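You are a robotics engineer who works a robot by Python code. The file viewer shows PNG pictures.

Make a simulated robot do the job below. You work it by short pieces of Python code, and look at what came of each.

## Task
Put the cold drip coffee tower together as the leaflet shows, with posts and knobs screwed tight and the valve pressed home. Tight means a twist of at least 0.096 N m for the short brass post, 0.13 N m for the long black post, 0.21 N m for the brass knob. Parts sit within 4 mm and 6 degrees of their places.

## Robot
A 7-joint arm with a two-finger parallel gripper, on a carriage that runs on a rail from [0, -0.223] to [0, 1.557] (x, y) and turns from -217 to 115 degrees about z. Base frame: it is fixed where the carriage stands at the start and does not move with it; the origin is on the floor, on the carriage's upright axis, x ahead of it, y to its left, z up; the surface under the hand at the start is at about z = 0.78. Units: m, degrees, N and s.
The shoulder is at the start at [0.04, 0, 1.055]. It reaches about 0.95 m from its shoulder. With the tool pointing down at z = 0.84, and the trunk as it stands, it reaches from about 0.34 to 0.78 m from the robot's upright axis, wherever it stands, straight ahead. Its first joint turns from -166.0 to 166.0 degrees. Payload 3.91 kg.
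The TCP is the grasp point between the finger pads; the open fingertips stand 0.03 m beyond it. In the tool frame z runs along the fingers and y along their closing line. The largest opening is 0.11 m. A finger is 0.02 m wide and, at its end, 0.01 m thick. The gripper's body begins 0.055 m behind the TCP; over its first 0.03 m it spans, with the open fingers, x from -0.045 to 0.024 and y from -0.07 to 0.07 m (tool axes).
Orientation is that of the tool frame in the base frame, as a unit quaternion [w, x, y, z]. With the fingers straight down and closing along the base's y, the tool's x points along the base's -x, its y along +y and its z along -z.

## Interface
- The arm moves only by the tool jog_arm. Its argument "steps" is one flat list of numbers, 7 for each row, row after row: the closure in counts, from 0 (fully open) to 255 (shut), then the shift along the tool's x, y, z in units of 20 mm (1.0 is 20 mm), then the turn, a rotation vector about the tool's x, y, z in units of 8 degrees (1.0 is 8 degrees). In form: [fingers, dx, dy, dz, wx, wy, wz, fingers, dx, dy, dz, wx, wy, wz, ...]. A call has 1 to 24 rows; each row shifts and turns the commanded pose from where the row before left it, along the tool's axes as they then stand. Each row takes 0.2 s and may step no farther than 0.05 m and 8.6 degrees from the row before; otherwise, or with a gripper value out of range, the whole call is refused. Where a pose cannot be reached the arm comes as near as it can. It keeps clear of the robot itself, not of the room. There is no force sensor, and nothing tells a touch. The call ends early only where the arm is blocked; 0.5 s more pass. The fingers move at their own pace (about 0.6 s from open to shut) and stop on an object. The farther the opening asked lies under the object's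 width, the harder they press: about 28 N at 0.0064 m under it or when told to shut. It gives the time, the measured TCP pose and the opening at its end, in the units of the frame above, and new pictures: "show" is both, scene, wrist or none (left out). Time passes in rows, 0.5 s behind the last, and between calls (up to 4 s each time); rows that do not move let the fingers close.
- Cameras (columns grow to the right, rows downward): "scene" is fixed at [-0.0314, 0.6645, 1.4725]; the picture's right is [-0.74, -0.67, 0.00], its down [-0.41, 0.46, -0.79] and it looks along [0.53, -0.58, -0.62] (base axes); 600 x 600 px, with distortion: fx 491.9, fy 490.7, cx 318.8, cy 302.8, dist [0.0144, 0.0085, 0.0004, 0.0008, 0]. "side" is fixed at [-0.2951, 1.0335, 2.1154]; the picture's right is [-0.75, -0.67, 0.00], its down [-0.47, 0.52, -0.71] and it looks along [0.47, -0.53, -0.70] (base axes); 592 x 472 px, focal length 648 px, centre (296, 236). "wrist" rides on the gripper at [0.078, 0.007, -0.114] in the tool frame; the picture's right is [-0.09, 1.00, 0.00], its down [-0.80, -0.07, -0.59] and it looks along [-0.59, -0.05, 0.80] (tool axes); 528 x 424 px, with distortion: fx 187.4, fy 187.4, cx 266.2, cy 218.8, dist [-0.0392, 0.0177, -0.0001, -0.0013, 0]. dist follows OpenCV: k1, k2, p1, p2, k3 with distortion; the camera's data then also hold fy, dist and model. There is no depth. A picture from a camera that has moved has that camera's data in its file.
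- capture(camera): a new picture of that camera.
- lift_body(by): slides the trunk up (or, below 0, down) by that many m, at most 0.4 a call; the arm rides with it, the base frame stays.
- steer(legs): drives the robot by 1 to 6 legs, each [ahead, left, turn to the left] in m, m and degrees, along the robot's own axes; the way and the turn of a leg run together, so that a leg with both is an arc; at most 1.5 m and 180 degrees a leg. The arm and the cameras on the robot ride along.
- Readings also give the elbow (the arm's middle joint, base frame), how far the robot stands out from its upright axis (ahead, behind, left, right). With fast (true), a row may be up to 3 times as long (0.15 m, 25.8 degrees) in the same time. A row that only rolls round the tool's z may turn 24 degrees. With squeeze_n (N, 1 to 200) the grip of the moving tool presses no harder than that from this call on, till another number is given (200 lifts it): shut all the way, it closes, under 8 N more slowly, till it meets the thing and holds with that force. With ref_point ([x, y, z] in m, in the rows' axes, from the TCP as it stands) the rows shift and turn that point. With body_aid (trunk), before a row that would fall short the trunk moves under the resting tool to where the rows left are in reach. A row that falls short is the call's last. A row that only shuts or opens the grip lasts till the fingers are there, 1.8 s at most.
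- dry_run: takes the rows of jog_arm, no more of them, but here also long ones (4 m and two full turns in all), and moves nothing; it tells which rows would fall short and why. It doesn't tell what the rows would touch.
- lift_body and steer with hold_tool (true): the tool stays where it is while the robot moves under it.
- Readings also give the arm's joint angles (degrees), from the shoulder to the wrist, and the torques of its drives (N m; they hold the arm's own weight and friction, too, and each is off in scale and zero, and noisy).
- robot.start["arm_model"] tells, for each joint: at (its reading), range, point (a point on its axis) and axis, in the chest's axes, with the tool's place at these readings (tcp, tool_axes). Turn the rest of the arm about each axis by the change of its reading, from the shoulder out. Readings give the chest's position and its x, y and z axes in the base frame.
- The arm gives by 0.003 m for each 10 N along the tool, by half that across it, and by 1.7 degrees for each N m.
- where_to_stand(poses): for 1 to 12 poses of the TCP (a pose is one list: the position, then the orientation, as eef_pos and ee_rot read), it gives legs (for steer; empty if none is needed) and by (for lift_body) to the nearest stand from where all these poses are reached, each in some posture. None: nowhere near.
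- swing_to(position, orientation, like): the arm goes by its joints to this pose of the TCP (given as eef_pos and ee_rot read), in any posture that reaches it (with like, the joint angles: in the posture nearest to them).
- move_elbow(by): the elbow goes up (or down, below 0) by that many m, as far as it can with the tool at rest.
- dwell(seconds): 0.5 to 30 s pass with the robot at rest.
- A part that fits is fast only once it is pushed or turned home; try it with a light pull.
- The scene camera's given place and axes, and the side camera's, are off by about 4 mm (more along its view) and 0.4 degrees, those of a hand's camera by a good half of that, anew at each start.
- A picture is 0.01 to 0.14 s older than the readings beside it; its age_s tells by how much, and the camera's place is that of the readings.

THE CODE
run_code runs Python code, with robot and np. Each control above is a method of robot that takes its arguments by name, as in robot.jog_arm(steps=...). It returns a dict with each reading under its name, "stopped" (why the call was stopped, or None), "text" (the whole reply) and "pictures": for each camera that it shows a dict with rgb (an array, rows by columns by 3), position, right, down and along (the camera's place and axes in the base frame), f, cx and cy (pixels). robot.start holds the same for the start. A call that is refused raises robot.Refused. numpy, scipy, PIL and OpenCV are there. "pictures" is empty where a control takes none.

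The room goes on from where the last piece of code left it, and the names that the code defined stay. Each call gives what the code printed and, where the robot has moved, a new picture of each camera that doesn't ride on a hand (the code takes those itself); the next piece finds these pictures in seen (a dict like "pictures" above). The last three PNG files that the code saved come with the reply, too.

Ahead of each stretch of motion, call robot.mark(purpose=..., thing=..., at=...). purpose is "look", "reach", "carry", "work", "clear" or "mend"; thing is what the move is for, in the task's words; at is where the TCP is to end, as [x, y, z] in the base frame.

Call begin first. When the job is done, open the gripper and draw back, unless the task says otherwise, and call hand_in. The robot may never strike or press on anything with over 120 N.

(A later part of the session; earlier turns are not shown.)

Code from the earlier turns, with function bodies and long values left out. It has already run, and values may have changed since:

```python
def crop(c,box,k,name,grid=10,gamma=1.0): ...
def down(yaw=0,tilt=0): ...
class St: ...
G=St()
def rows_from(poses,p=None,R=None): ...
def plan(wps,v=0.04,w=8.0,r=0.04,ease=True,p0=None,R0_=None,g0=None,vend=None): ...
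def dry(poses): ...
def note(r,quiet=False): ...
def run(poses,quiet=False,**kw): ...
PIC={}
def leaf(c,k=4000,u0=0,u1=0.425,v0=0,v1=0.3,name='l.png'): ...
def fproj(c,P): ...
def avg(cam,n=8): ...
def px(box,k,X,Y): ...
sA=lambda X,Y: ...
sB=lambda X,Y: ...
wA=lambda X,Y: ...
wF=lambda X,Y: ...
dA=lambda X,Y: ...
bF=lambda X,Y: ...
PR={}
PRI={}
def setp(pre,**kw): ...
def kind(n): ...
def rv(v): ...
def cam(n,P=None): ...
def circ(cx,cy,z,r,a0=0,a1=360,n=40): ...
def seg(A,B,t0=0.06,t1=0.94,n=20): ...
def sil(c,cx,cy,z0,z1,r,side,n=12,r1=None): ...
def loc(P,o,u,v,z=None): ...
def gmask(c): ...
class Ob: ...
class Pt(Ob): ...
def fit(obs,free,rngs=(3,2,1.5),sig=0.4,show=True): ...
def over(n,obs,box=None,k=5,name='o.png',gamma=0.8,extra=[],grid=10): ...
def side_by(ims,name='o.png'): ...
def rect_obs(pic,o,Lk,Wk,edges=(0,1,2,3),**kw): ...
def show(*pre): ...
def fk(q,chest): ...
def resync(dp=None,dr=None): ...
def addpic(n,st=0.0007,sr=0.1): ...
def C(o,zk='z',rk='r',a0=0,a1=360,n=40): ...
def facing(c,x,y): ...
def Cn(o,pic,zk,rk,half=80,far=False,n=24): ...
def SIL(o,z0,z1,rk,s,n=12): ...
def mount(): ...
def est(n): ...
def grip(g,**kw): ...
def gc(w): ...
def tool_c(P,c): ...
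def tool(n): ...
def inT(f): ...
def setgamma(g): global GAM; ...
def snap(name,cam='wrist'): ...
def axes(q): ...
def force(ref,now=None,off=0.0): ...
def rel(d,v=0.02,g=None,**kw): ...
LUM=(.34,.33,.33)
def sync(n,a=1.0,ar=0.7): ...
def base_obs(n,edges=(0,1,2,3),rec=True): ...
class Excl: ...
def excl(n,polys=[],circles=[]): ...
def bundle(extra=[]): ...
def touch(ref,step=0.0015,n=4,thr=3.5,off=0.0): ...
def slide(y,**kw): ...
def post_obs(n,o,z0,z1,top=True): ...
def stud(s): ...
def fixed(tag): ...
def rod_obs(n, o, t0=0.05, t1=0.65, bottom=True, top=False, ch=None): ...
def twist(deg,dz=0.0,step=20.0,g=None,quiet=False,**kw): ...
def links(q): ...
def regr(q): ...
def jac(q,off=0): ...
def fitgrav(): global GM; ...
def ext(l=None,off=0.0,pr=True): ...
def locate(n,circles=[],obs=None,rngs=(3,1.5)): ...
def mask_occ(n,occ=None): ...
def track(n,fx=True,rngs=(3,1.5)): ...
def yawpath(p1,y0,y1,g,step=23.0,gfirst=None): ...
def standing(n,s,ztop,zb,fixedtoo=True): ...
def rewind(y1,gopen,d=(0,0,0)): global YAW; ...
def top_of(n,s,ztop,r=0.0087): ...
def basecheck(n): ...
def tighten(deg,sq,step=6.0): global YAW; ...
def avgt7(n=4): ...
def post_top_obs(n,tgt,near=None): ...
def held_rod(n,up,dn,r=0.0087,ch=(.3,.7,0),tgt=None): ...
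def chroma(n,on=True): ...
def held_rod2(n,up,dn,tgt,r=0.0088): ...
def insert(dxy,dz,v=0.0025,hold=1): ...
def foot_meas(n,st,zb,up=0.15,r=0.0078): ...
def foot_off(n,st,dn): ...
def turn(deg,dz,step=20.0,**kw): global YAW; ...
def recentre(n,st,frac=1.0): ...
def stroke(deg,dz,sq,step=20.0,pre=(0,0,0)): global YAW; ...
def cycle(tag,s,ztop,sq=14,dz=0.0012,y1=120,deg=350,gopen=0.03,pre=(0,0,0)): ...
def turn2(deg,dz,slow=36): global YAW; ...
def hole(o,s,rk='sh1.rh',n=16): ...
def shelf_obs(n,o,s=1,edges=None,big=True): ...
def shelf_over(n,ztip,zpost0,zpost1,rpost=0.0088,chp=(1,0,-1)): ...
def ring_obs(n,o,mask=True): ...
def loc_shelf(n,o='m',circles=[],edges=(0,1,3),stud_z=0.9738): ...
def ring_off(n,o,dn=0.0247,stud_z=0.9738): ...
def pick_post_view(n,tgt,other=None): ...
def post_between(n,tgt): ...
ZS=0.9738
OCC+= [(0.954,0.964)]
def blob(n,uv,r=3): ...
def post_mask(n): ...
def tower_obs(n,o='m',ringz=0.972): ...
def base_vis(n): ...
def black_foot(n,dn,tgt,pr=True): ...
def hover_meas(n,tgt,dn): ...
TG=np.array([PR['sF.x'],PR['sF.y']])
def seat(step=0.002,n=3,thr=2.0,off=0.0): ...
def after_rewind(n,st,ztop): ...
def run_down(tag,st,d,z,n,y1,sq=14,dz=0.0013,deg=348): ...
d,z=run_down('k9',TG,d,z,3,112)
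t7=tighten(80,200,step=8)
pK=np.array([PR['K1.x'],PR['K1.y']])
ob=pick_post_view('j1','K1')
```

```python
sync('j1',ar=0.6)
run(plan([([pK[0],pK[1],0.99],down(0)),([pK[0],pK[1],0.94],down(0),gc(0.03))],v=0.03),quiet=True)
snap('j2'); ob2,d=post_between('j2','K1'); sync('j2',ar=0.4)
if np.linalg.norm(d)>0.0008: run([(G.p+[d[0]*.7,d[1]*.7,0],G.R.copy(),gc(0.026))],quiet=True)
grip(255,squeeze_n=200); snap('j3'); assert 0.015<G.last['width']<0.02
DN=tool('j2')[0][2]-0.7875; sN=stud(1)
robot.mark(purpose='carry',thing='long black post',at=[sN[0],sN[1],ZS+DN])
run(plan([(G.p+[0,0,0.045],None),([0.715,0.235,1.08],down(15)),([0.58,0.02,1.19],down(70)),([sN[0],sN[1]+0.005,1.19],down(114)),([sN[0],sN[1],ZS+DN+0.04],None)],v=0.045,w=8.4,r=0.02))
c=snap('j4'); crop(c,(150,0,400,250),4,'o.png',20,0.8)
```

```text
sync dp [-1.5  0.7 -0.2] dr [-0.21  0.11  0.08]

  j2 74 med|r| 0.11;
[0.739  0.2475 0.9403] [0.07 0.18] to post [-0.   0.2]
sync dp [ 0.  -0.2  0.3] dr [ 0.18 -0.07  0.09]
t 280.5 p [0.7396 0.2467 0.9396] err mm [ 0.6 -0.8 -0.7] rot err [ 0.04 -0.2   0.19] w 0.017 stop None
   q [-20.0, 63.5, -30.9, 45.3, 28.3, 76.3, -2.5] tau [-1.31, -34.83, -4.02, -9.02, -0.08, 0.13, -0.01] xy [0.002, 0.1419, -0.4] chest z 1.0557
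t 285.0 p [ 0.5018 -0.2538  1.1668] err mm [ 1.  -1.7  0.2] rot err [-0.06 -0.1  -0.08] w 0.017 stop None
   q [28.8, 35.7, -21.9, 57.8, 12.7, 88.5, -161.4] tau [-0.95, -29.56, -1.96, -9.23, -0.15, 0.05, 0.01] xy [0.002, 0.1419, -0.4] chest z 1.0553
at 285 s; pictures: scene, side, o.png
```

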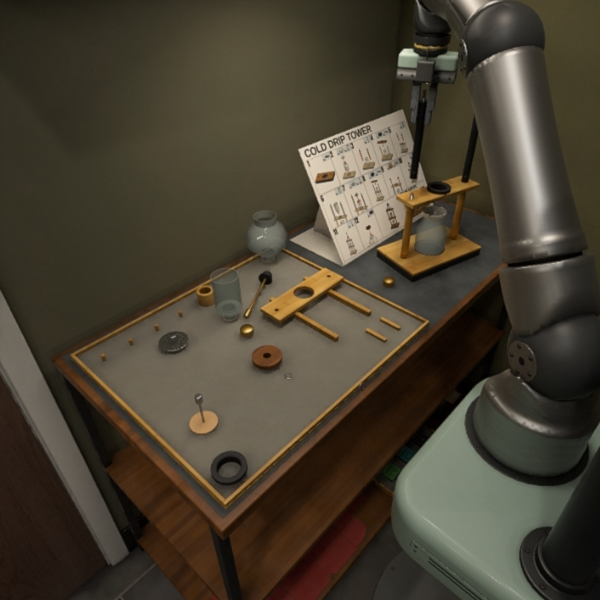

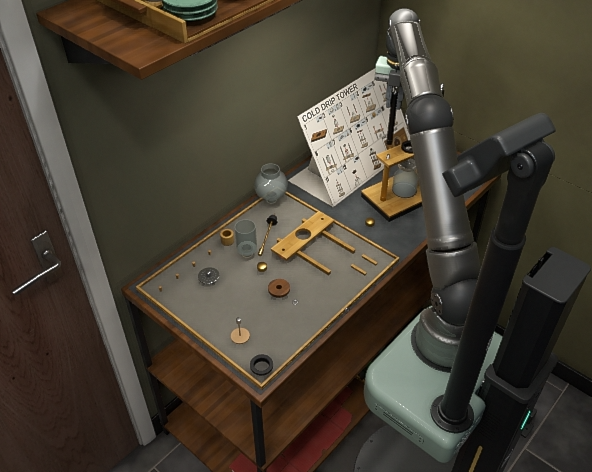

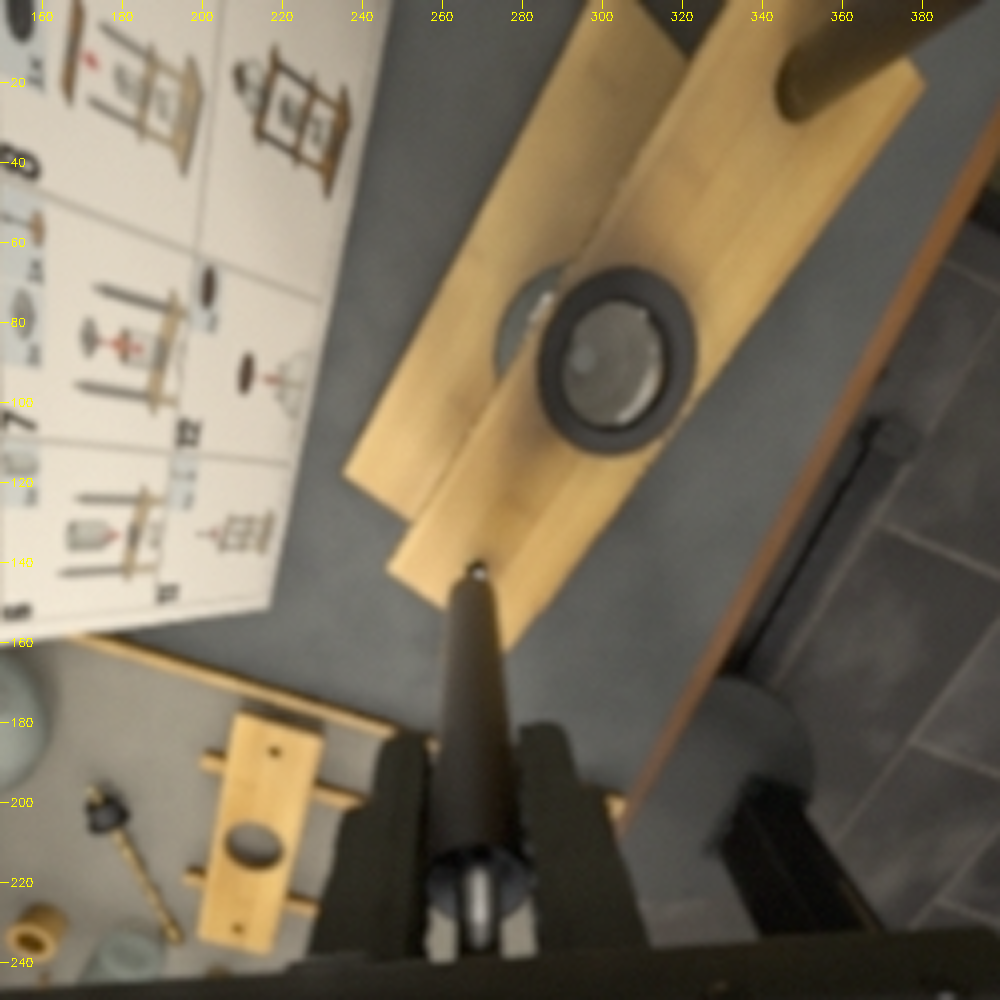

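```python
setp('sN',x=sN[0],y=sN[1]); PRI['sN.x']=(sN[0],.0005); PRI['sN.y']=(sN[1],.0005)
def tower_obs(n,o='m',ringz=0.972):
    ob=rect_obs(n,o,'sh1.L','sh1.W',ch=LUM,thr=2.)
    if ringz: ob+=[Ob(n,lambda P,c:circ(P['R.x'],P['R.y'],ringz,.028,n=36),ch=LUM,thr=1.5)]
    return ob
post_mask('j4'); bv=base_vis('j4'); mask_occ('j4',[OCC[-1]]); to=tower_obs('j4'); uv=blob('j4',(269.3,142.4)); print(uv)
ps_=[Pt('j4',lambda P,c:np.array([[P['sN.x'],P['sN.y'],ZS]]),uv,w=1)]
fit(bv+to,['j4#'],rngs=(3,1.5),show=False)
fit(bv+to+ps_,['j4#','m.x','m.y','m.a','R.','sN.'],rngs=(2,1.5)); print(tool('j4')[0],est('j4')[0],sN)
TG=np.array([PR['sN.x'],PR['sN.y']]); ow,d=black_foot('j4',DN,TG); over('j4',bv+to+ow,(230,50,340,190),6,'o.png',0.8)
z0=tool('j4')[0][2]-DN
run(plan([(G.p+[d[0],d[1],-0.02],None),(G.p+[d[0],d[1],ZS+0.003-z0],None)],v=0.012,r=0.005),quiet=True)
d=hover_meas('j5',TG,DN); n_='j5'
if np.linalg.norm(d)>0.0008:
    run([(G.p+[d[0]*.9,d[1]*.9,-0.0008],G.R.copy(),255)],quiet=True); d=hover_meas('j5b',TG,DN); n_='j5b'
z0=tool(n_)[0][2]-DN
insert(d*0.8,z0-(ZS-0.002),v=0.0009,hold=0); Fz=ext(off=DN)[0][2]; d=hover_meas('j6',TG,DN)
if Fz<1.5: print(seat(0.003,2,off=DN,thr=1.5)); d=hover_meas('j7',TG,DN)
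```

```text
[269.5552 143.1869]
m.x=478.2(0.3) m.y=-333.8(0.4) m.a=-276.1(2.4) R.x=479.3(0.3) R.y=-333.7(0.4) sN.x=500.7(0.4) sN.y=-252.3(0.5)
  j4 115 med|r| 0.10;
[ 0.5039 -0.2539  1.1663] [ 0.5025 -0.2533  1.1659] [ 0.5008 -0.2521  0.8036]
j4 r 7.9 foot z 1.0135 in tool [  1.3   0.8 152.8] to target [-3.6  3.5]
j5 tool [ 0.4993 -0.2512  1.1316] est [ 0.4972 -0.2512  1.1298]
j5 r 8.2 foot z 0.9788 in tool [  1.7   0.3 152.8] to target [0.3 0.5]
t 288.0 p [ 0.4966 -0.2484  1.1295] err mm [-0.9 -0.1  6.5] rot err [-0.5  -0.36 -0.17] w 0.017 stop None
   q [26.5, 34.5, -23.7, 66.2, 13.3, 81.3, -162.5] tau [-1.74, -16.85, -0.84, -3.85, 0.03, 0.08, -0.09] xy [0.002, 0.1419, -0.4] chest z 1.0548
   Fext [-0.3 -0.3 16.5] t7 -0.022 d [-1.02  9.78  1.48  5.67  0.09  0.03]
j6 tool [ 0.4985 -0.2498  1.1301] est [ 0.4969 -0.249   1.1294]
j6 r 8.3 foot z 0.9773 in tool [  1.3   0.3 152.9] to target [ 0.7 -0.1]
at 288 s; pictures: scene, side, o.png
```

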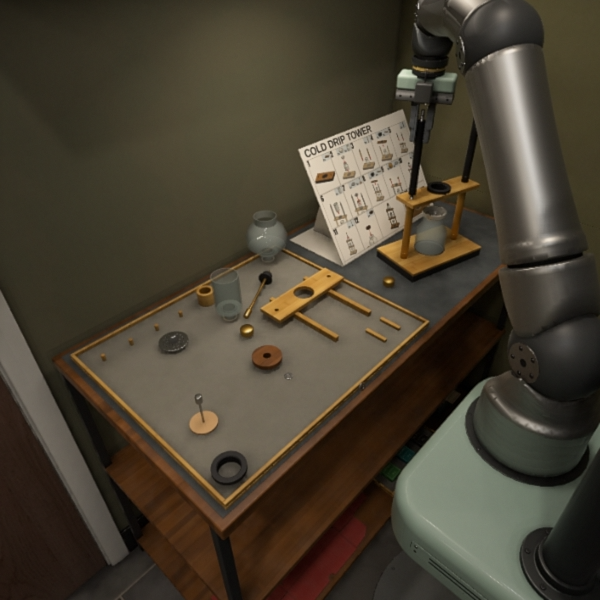

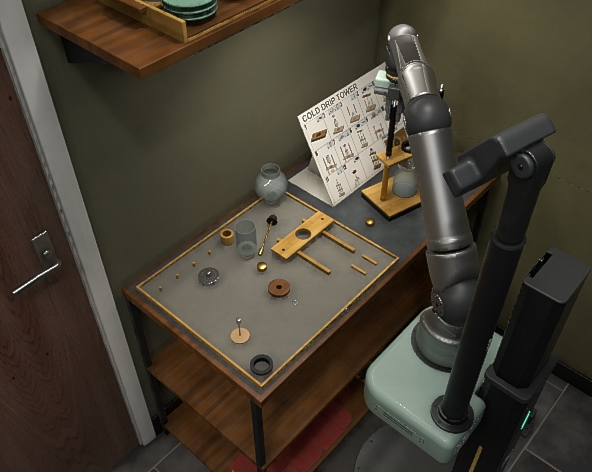

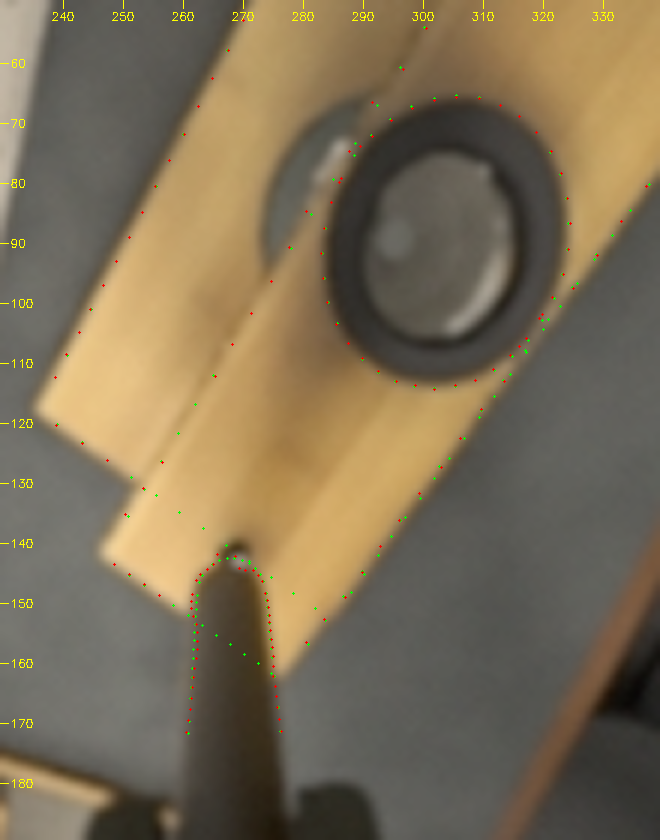

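```python
robot.mark(purpose='mend',thing='long black post',at=[TG[0],TG[1],1.124])
run(plan([(G.p+[0,0,0.0095],None)],v=0.006),quiet=True); ext(off=DN)
d=hover_meas('j7',TG,DN); ow,_=black_foot('j3',DN,TG); black_foot('k3',0.1543,TG); fixed('j7')
side_by([crop(PIC[n],(250,132,286,236),7,None,10,0.6) for n in('k3','k5','j3','j5','j6','j7')]+[crop(PIC['Sj7'],(400,180,424,208),16,None,10,0.6)])
```

```text
Fext [ 0.  -0.3 -1.5] t7 -0.021 d [-0.24 -1.19  0.06 -0.25  0.04  0.04]
j7 tool [ 0.4998 -0.2495  1.1308] est [ 0.4987 -0.2498  1.1298]
j7 r 8.1 foot z 0.9779 in tool [  2.4   0.6 152.8] to target [-0.2 -0.2]
j3 r 8.6 foot z 0.7869 in tool [ -0.1  -0.3 152.8] to target [-238.8 -500.7]
k3 r 8.8 foot z 0.7865 in tool [ -1.1  -0.1 154.3] to target [-240.2 -620. ]
at 289 s; pictures: scene, side, o.png
```

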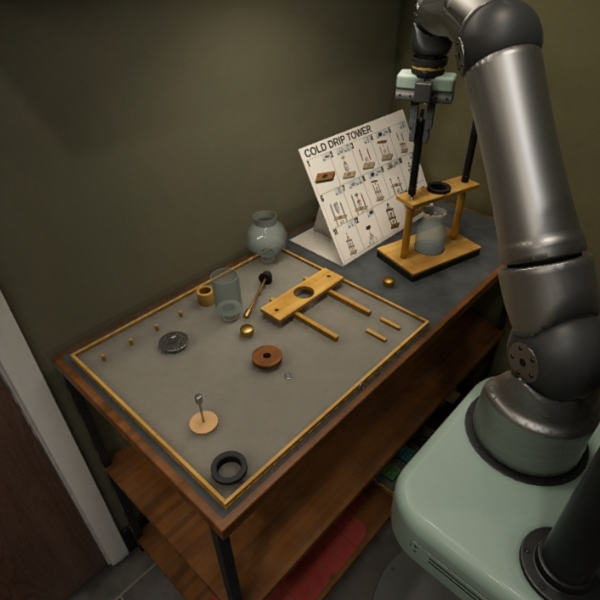

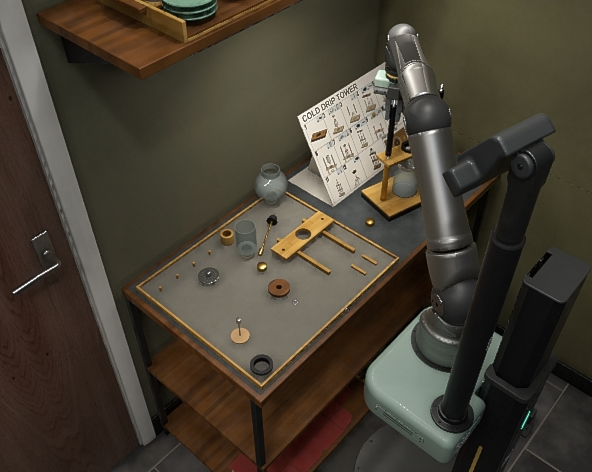

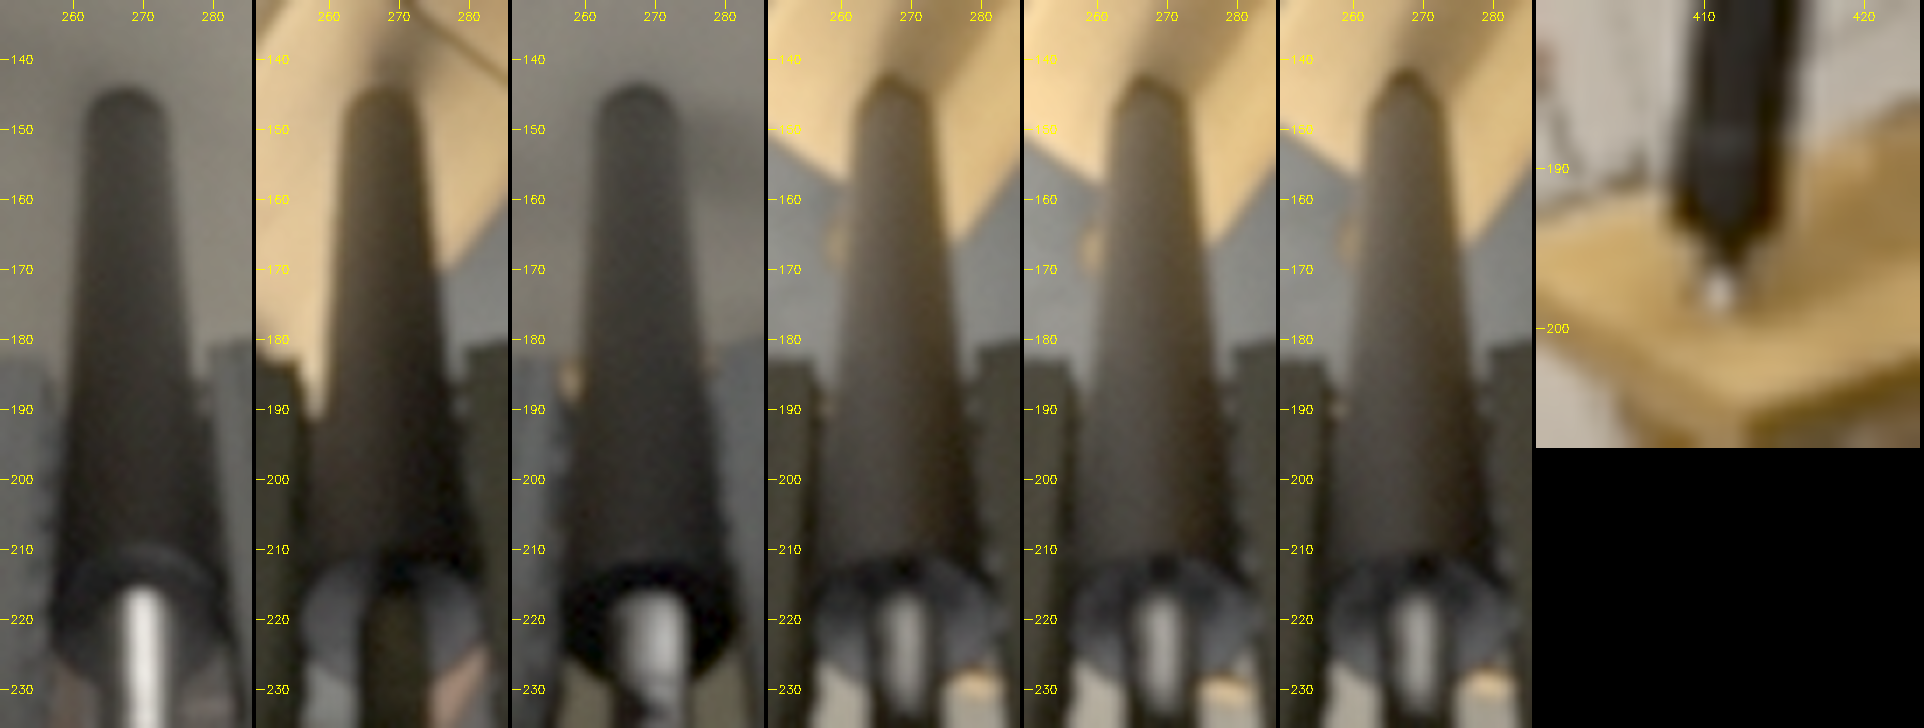

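```python
ZS=0.976; DN=0.154; FT=np.array([-.0004,-.0001,DN])
def hover_rigid(n,tgt,new=True):
    if new: snap(n); post_mask(n); ob=base_vis(n)+tower_obs(n); fit(ob,[n+'#'],rngs=(3,1.5),show=False)
    p_,R_=tool(n); f=p_+R_@FT; d=np.array(tgt[:2])-f[:2]; print(n,'tool',p_,'foot z %.4f'%f[2],'to target',(d*1e3).round(1)); return d
for n in('j5','j6','j7'): d=hover_rigid(n,TG,False)
run([(G.p+[d[0]*.9,d[1]*.9,0.0003],G.R.copy(),255)]*2,quiet=True); d=hover_rigid('j8',TG)
insert(d*0.8,0.0045,v=0.0009,hold=0); Fz=ext(off=DN)[0][2]; d=hover_rigid('j9',TG)
if Fz<1.5: print(seat(0.003,2,off=DN,thr=1.5)); d=hover_rigid('j10',TG)
```

```text
j5 tool [ 0.4993 -0.2512  1.1316] foot z 0.9776 to target [ 0.8 -1.6]
j6 tool [ 0.4985 -0.2498  1.1301] foot z 0.9762 to target [ 1.  -1.8]
j7 tool [ 0.4998 -0.2495  1.1308] foot z 0.9768 to target [ 0.3 -3. ]
j8 tool [ 0.4999 -0.253   1.1326] foot z 0.9786 to target [0.2 0.2]
t 291.1 p [ 0.4991 -0.2534  1.127 ] err mm [ 1.1 -2.5 -1.3] rot err [-0.06 -0.1  -0.08] w 0.017 stop None
   q [27.2, 35.3, -23.4, 65.1, 13.5, 82.1, -162.6] tau [-1.32, -29.24, -2.73, -9.23, -0.24, 0.06, -0.03] xy [0.002, 0.1419, -0.4] chest z 1.0549
   Fext [ 0.4  0.1 -1.5] t7 0.039 d [-0.6  -1.36 -0.39  0.03 -0.19  0.  ]
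j9 tool [ 0.5003 -0.2529  1.128 ] foot z 0.9740 to target [-0.1  0.3]
   Fext [ 0.6  0.6 -1.1] t7 0.039 d [-0.33 -0.31 -0.56 -0.59 -0.4   0.02]
   Fext [1.2 0.7 5.5] t7 -0.001 d [ 1.63  3.55  0.04  1.85 -0.5   0.14]
True
j10 tool [ 0.5002 -0.2525  1.1231] foot z 0.9691 to target [-0.1 -0.2]
at 292 s; pictures: scene, side
```

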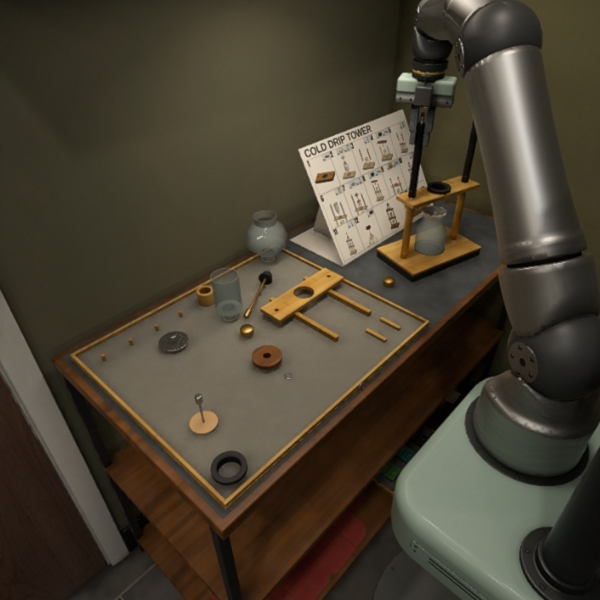

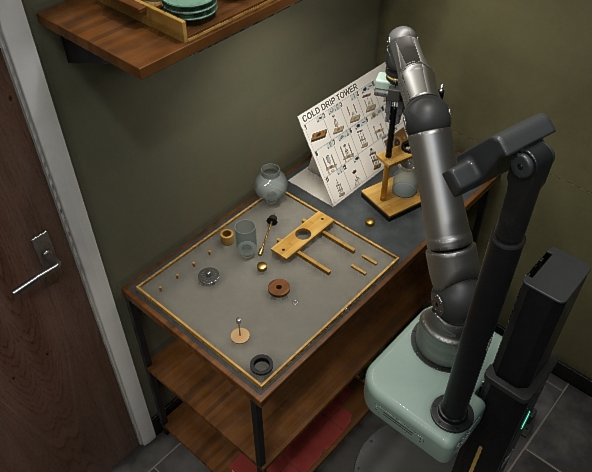

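```python
robot.mark(purpose='work',thing='long black post',at=[TG[0],TG[1],1.118]); YAW=114
turn(345,0.0006,squeeze_n=14); rewind(114,0.03); d,z=after_rewind('j11',TG,1.134)
d,z=run_down('j12',TG,d,z,3,114,dz=0.0012)
```

```text
t 296.4 p [ 0.4988 -0.2519  1.1228] err mm [ 0.8 -1.   1.1] rot err [ 0.05 -0.15 -0.18] w 0.0176 stop None
   q [4.9, 58.3, -85.7, 66.0, 59.3, 98.8, 158.8] tau [-0.86, -28.21, -10.61, -4.26, -0.19, -0.06, -0.12] xy [0.002, 0.1419, -0.4] chest z 1.0544
   Fext [ 0.4  0.5 -0.7] t7 -0.051 d [-0.14 -0.51 -0.36  0.21 -0.15 -0.13]
j11 tool [ 0.4998 -0.2523  1.1218] TOP 1.1356 recentre [ 1.  -0.1]
t 305.4 p [ 0.4996 -0.2523  1.12  ] err mm [ 1.6 -1.4 -0.5] rot err [-0.1  -0.2   0.15] w 0.0174 stop None
   q [4.7, 58.4, -85.8, 66.4, 59.6, 98.6, 161.3] tau [0.52, -28.37, -9.75, -4.69, -0.36, 0.04, -0.09] xy [0.002, 0.1419, -0.4] chest z 1.0529
   Fext [ 0.8  0.4 -0. ] t7 -0.021 d [ 1.24 -0.68  0.53 -0.24 -0.33 -0.03]
j120 tool [ 0.5    -0.2531  1.1205] TOP 1.1336 recentre [0.7 0.8]
t 315.1 p [ 0.4987 -0.2512  1.1174] err mm [ 0.3 -0.8 -1.9] rot err [-0.21 -0.15  0.15] w 0.0177 stop None
   q [4.5, 58.8, -86.1, 66.8, 59.8, 98.4, 161.1] tau [-1.46, -26.93, -8.16, -4.94, -0.05, 0.27, 0.0] xy [0.002, 0.1419, -0.4] chest z 1.0553
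   Fext [-1.  -1.6  2.6] t7 0.068 d [-0.74  0.67  2.19 -0.56 -0.01  0.2 ]
j121 tool [ 0.4986 -0.2525  1.1177] TOP 1.1306 recentre [2.1 0.1]
t 324.8 p [ 0.4997 -0.2517  1.1161] err mm [ 0.1 -1.4 -2. ] rot err [-0.1  -0.2   0.25] w 0.0174 stop None
   q [4.6, 58.6, -85.4, 66.7, 59.4, 98.1, 161.4] tau [-2.82, -28.52, -9.56, -5.1, 0.17, 0.15, 0.0] xy [0.002, 0.1419, -0.4] chest z 1.0542
   Fext [-1.6 -1.5 -0.8] t7 0.068 d [-2.1  -0.76  0.76 -0.65  0.21  0.08]
j122 tool [ 0.5017 -0.2521  1.1161] TOP 1.1316 recentre [-0.9 -0.2]
at 329 s; pictures: scene, side
```

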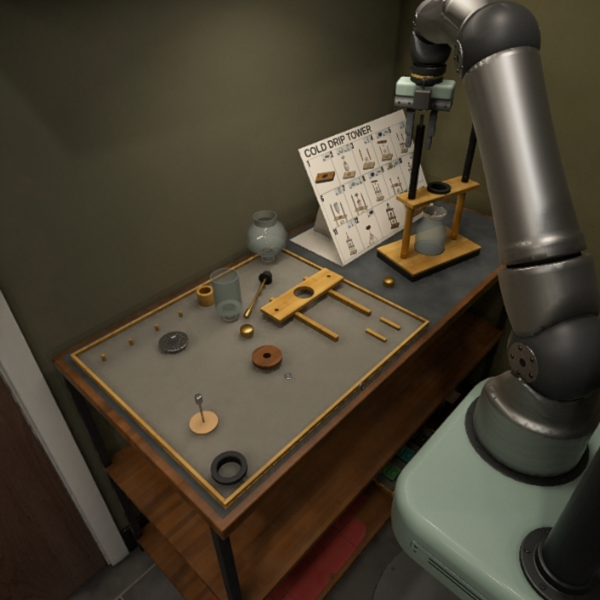

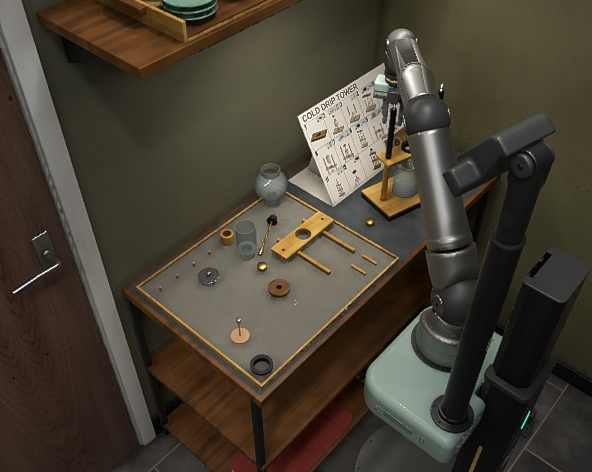

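```python
grip(255,squeeze_n=200,quiet=True)
t7=turn2(200,0.0004); t7b=tighten(72,200,step=8); avgt7(1)
fixed('j13'); basecheck('j13'); side_by([crop(PIC[n],(400,180,424,208),14,None,10,0.6) for n in('Sj7','Sj13')]+[crop(PIC['Dj13'],(370,80,450,180),5,None,10,0.6)])
```

```text
t 332.8 p [ 0.4988 -0.252   1.1157] err mm [-0.8 -1.7 -2. ] rot err [-0.08 -0.08  0.62] w 0.0172 stop None
   q [9.3, 46.4, -62.1, 66.5, 39.8, 87.9, 21.8] tau [-1.48, -27.96, -7.19, -7.39, 0.06, -0.01, 0.18] xy [-0.0019, 0.1413, -0.2] chest z 1.0553
   Fext [-1.  -0.3 -0.9] t7 0.248 d [-0.76 -0.94  0.38 -0.19  0.15 -0.13]
t 335.0 p [ 0.4998 -0.2515  1.1147] err mm [ 0.2 -1.2 -3. ] rot err [0.   0.   0.49] w 0.0173 stop None
   q [5.9, 53.0, -75.4, 66.5, 50.8, 93.2, 88.8] tau [-0.65, -26.21, -8.76, -5.34, -0.13, 0.04, 0.19] xy [-0.0019, 0.1412, -0.2] chest z 1.0556
   Fext [0.1 0.3 2. ] t7 0.258 d [ 0.07  0.96  0.5   0.47 -0.08 -0.07]
   t7s [0.18] mean 0.178 yaw err 0.26
j13 base 477.9 -333.5 -15.61
at 335 s; pictures: scene, side, o.png
```

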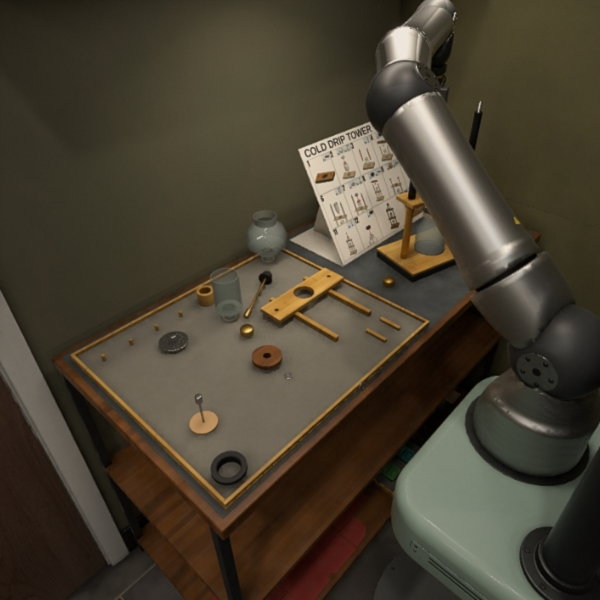

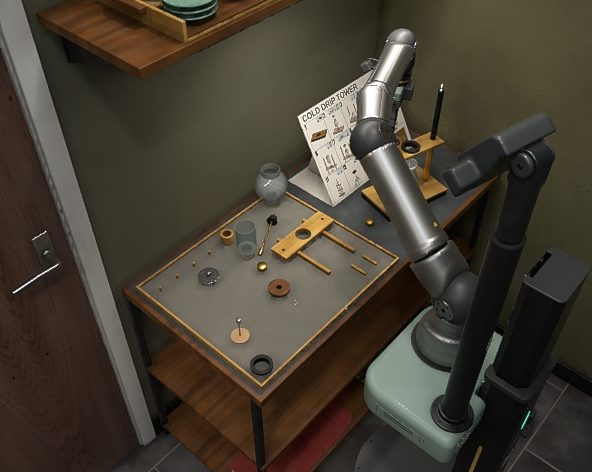

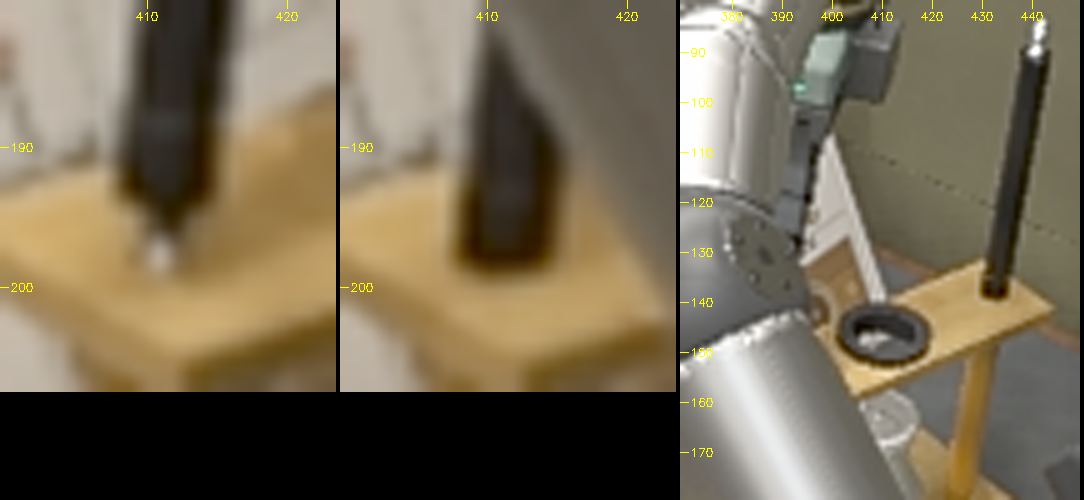

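```python
robot.mark(purpose='clear',thing='long black post',at=[TG[0],TG[1],1.20])
grip(gc(0.036),quiet=True); OCC.append((0,0.085,0.964,1.152,0.009)); resync((0.5,-1.0,-1.5))
CY=np.array([PR['cyl.x'],PR['cyl.y']]); robot.mark(purpose='reach',thing='glass cylinder',at=[CY[0],CY[1],0.888])
run(plan([(G.p+[0,0,0.095],down(-148)),([0.58,-0.05,1.17],down(-110),gc(0.06)),([CY[0],CY[1]-0.01,1.02],down(-92),gc(0.08)),([CY[0],CY[1],0.945],down(-90))],v=0.047,w=8.4,r=0.025))
c=snap('y1'); crop(c,(0,0,528,260),3,'w.png',20,0.8)
```

```text
t 340.0 p [0.6614 0.1767 0.9461] err mm [0.2 1.5 1.1] rot err [-0.24 -0.08 -0.  ] w 0.079 stop None
   q [-35.0, 58.7, -59.3, 76.1, 50.2, 72.5, 63.8] tau [-0.68, -30.41, -8.88, -5.98, -0.12, 0.12, -0.11] xy [-0.0019, 0.1412, -0.2] chest z 1.0541
at 340 s; pictures: scene, side, w.png
```

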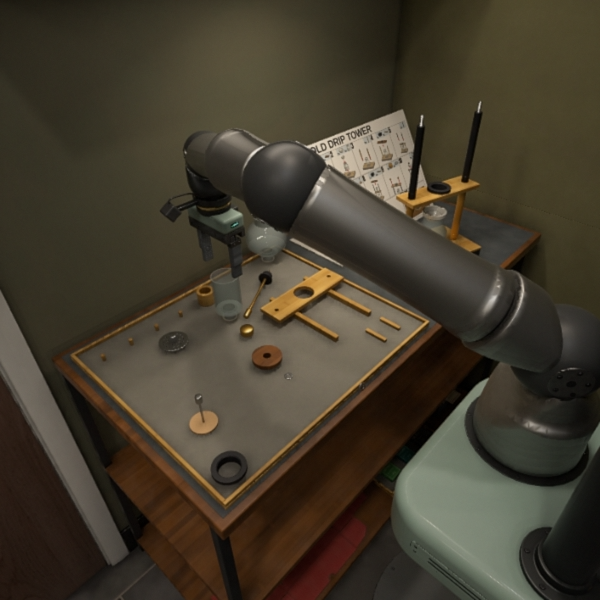

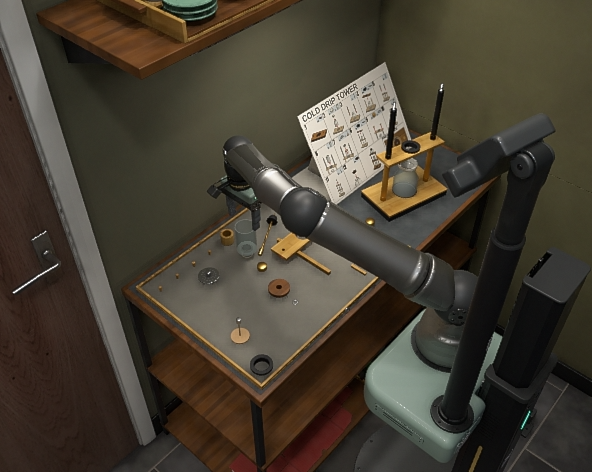

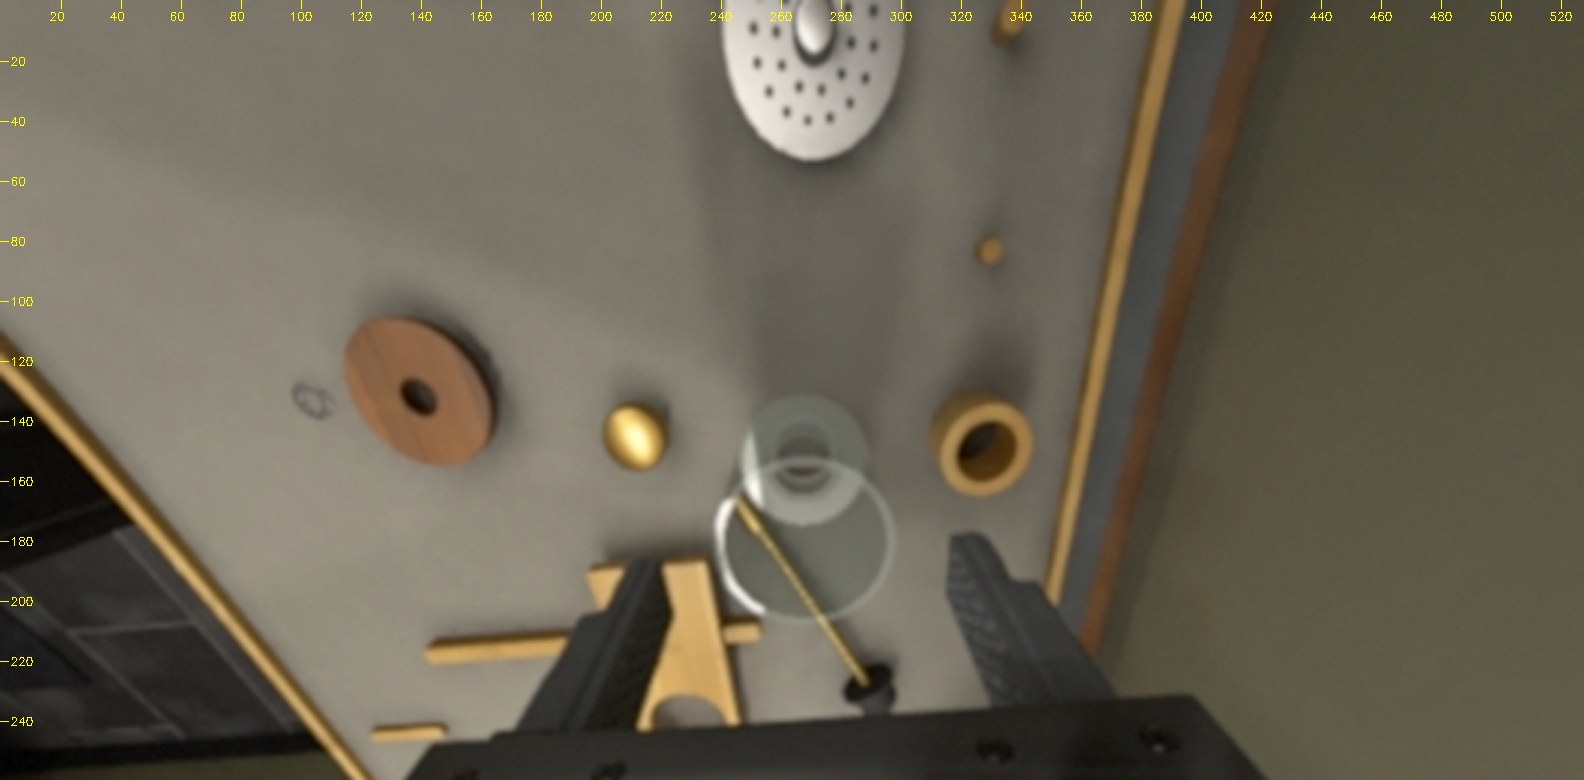

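```python
oy=[Ob('y1',C('cyl'),pol='ridge',thr=.5),Ob('y1',Cn('dsc','y1','z','r',half=80),ch=LUM,thr=1),Ob('y1',Cn('lid','y1','z','r',far=True,half=90),ch=(1,0,-1),thr=1)]
fit(oy,['y1#'],rngs=(3,1.5)); print(tool('y1')[0],est('y1')[0]); show('cyl')
setp('cyl',zf=0.812,rf=0.026,rn=0.012)
ofl=[Ob(n,Cn('cyl',n,'zf','rf',far=True,half=80),ch=LUM,thr=.4) for n in('y1','j1','S1','c1')]+[Ob(n,C('cyl','zf','rn',n=20),ch=LUM,thr=.4) for n in('y1','j1','S1','c1')]
fit(ofl,['cyl.zf','cyl.rf','cyl.rn'],rngs=(3,2,1.5))
ex=[circ(PR['cyl.x'],PR['cyl.y'],z,r,n=30) for z,r in((.7875,.016),(PR['cyl.zf']-.003,.029))]
side_by([over('y1',oy+ofl,(230,120,310,215),7,None,0.9,ex),over('c1',ofl,(70,160,135,220),8,None,0.9,ex),over('S1',ofl,(205,285,250,330),11,None,0.9,ex)])
```

```text
y1 87 med|r| 0.11;
[0.6616 0.1776 0.9468] [0.6619 0.1761 0.9459]
cyl.x=661.2 cyl.y=175.2 cyl.z=894.1 cyl.r=27.6
cyl.zf=812.1(0.2) cyl.rf=26.3(0.1) cyl.rn=13.0(0.1)
  S1 40 med|r| 0.09;  c1 44 med|r| 0.14;  j1 44 med|r| 0.35;  y1 44 med|r| 0.12;
at 340 s; pictures: o.png
```

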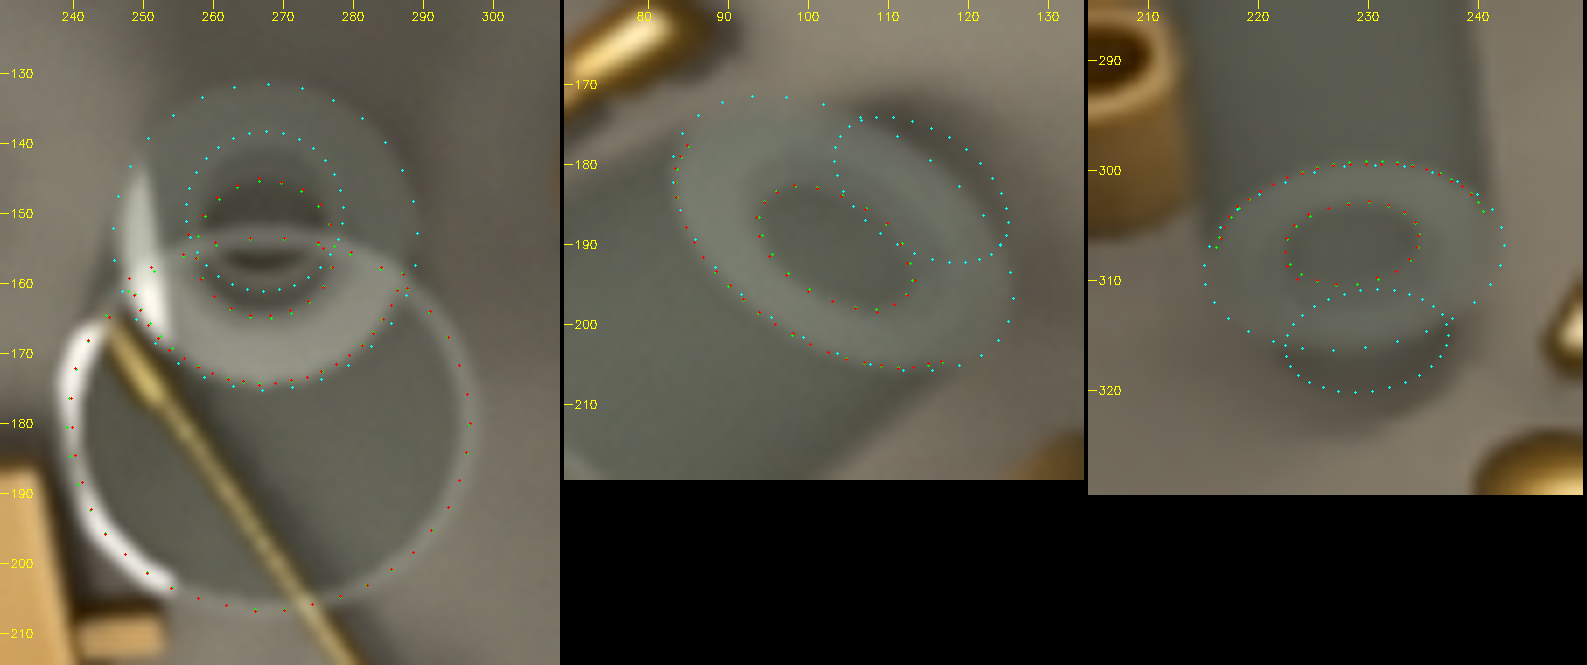

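```python
sync('y1',ar=0.6)
run(plan([([CY[0],CY[1],0.925],down(-90)),([CY[0],CY[1],0.887],down(-90),gc(0.072))],v=0.025,r=0.01),quiet=True)
grip(255,squeeze_n=12); snap('y2'); assert 0.054<G.last['width']<0.061
RC=np.array([PR['R.x'],PR['R.y']]); nf=np.array([-np.cos(PR['base.a']),-np.sin(PR['base.a'])]); fr=RC+nf*0.10
robot.mark(purpose='carry',thing='glass cylinder',at=[RC[0],RC[1],1.05])
ps=plan([([CY[0],CY[1],0.95],None),([0.50,-0.05,1.115],down(-115)),([fr[0]+.01,fr[1]+0.03,1.12],down(-135)),([RC[0],RC[1],1.118],None),([RC[0],RC[1],1.082],None)],v=0.042,r=0.035)
def clear_posts(ps,rad):
    return [round(min(np.linalg.norm(p_[:2]-stud(s)[:2]) for p_,_,_ in ps)-rad-.009,3) for s in(-1,1)]
print(clear_posts(ps,0.05)); assert min(clear_posts(ps,0.05))>0.012
run(ps); c=snap('y3'); crop(c,(120,0,420,250),4,'w.png',20,0.8)
```

```text
sync dp [0.5 2.4 1.8] dr [ 0.11 -0.06 -0.05]
t 342.6 p [0.6598 0.1735 0.8842] err mm [-1.4 -1.7 -2.8] rot err [-0.16 -0.16 -0.  ] w 0.0578 stop None
   q [-34.2, 63.1, -56.7, 78.2, 53.7, 67.2, 61.6] tau [-0.68, -30.32, -9.09, -6.06, -0.12, 0.21, -0.1] xy [-0.0019, 0.1412, -0.2] chest z 1.0544
[np.float64(0.027), np.float64(0.021)]
t 347.3 p [ 0.4781 -0.3372  1.0801] err mm [-1.2 -3.5 -1.9] rot err [ 0.15 -0.06  0.13] w 0.0578 stop None
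   q [20.6, 57.1, -67.1, 56.4, 50.7, 91.7, 64.1] tau [-0.51, -31.22, -7.99, -6.39, -0.06, 0.12, -0.09] xy [-0.0019, 0.1412, -0.2] chest z 1.0569
at 347 s; pictures: scene, side, w.png
```

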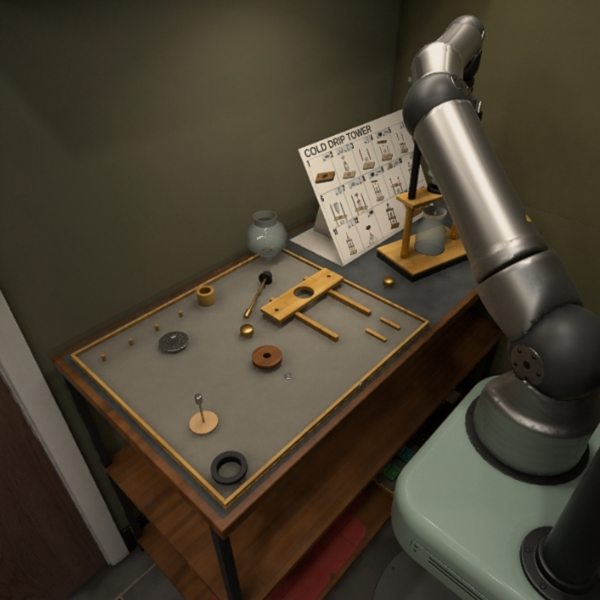

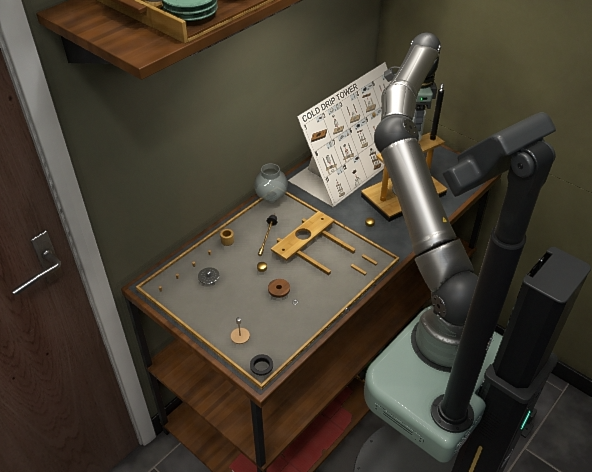

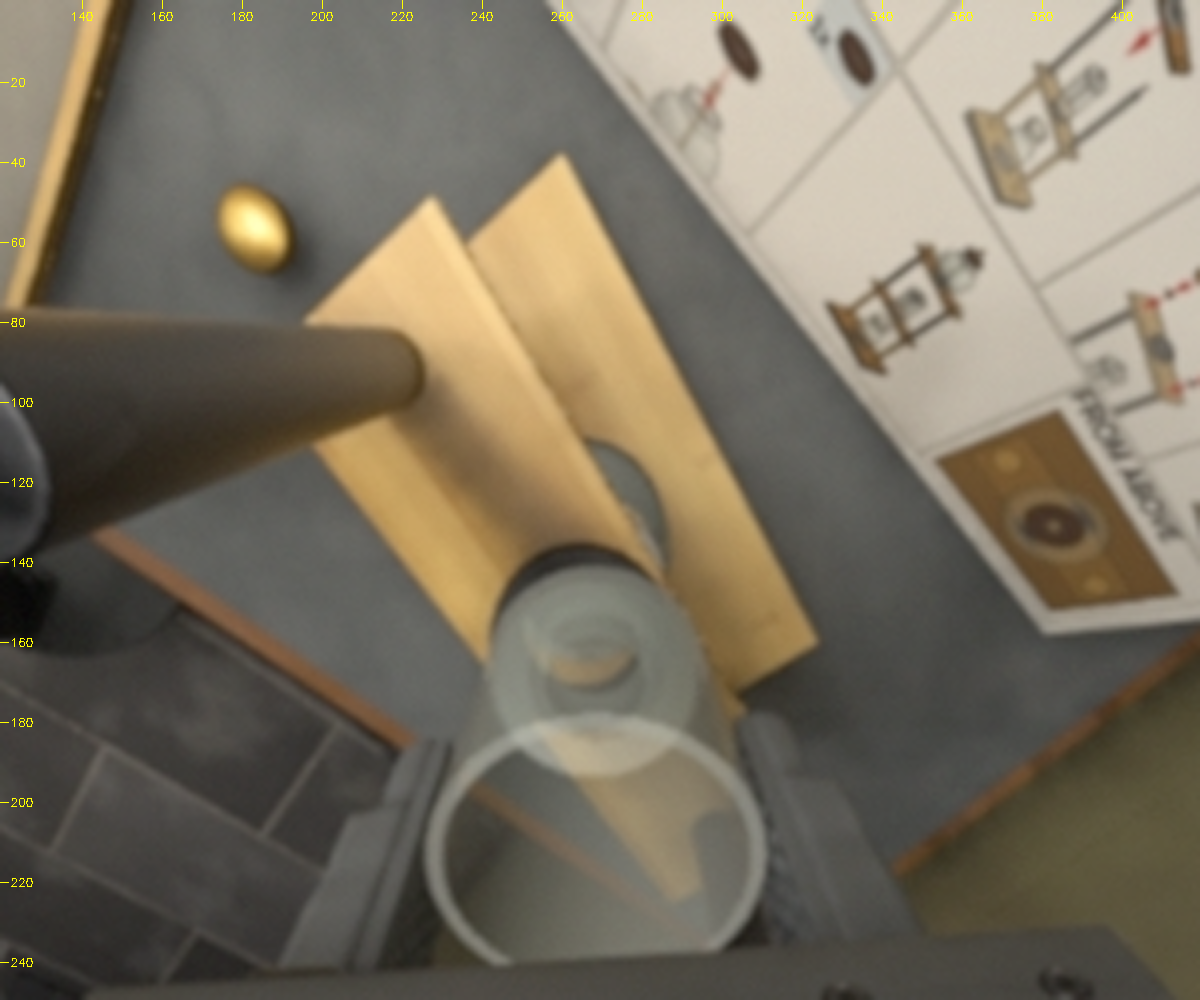

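```python
def loc_tower(n,circles=[],polys=[],ring=True,occ=None):
    excl(n,circles=circles,polys=polys); bv=base_vis(n); mask_occ(n,occ or OCC[-2:]); to=tower_obs(n,ringz=0.972 if ring else None)
    fit(bv+to,[n+'#'],rngs=(4,2,1.5),show=False); r=np.concatenate([x.res(PR,cam(n)) for x in bv+to]); p_,R_=tool(n); print(n,'tool',p_,'tilt',np.degrees(R_[:2,2]).round(2),'est',est(n)[0],'n',len(r),'med %.2f'%np.median(np.abs(r))); return bv+to
ob=loc_tower('y3',circles=[(268,168,29),(268,212,45)],ring=False); p_,R_=tool('y3')
fit([Ob('y2',Cn('cyl','y2','z','r',half=120),pol='ridge',thr=.3,mask=False),Ob('y2',Cn('cyl','y2','zf','rf',far=True,half=80),ch=LUM,thr=.3,mask=False),Ob('y2',Cn('lid','y2','z','r',far=True,half=90),ch=(1,0,-1),thr=1)],['y2#'],rngs=(3,1.5),show=False); zg=tool('y2')[0][2]; print('grip z',zg)
setp('h',x=p_[0],y=p_[1],z=p_[2]+PR['cyl.z']-zg,r=PR['cyl.r']); setp('h2',x=p_[0],y=p_[1],z=p_[2]+PR['cyl.zf']-zg,r=PR['cyl.rf'])
oh=[Ob('y3',Cn('h','y3','z','r',half=120),pol='ridge',thr=.3,mask=False),Ob('y3',Cn('h2','y3','z','r',far=True,half=70),ch=LUM,thr=.3,mask=False)]
fit(oh,['h.x','h.y','h2.x','h2.y'],rngs=(3,1.5)); d=RC-[PR['h2.x'],PR['h2.y']]; print(d*1e3)
over('y3',ob+oh,(190,30,330,245),4,'o.png',0.9,[circ(*RC,.972,.028)])
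```

```text
y3 tool [ 0.4814 -0.3356  1.081 ] tilt [0.09 0.05] est [ 0.4791 -0.3367  1.0804] n 59 med 0.04
grip z 0.8850183323318962
h.x=740.5(0.7) h.y=366.4(0.7) h2.x=482.2(0.2) h2.y=-335.5(0.2)
  y3 24 med|r| 0.11;
[-2.9568  1.8795]
at 347 s; pictures: o.png
```

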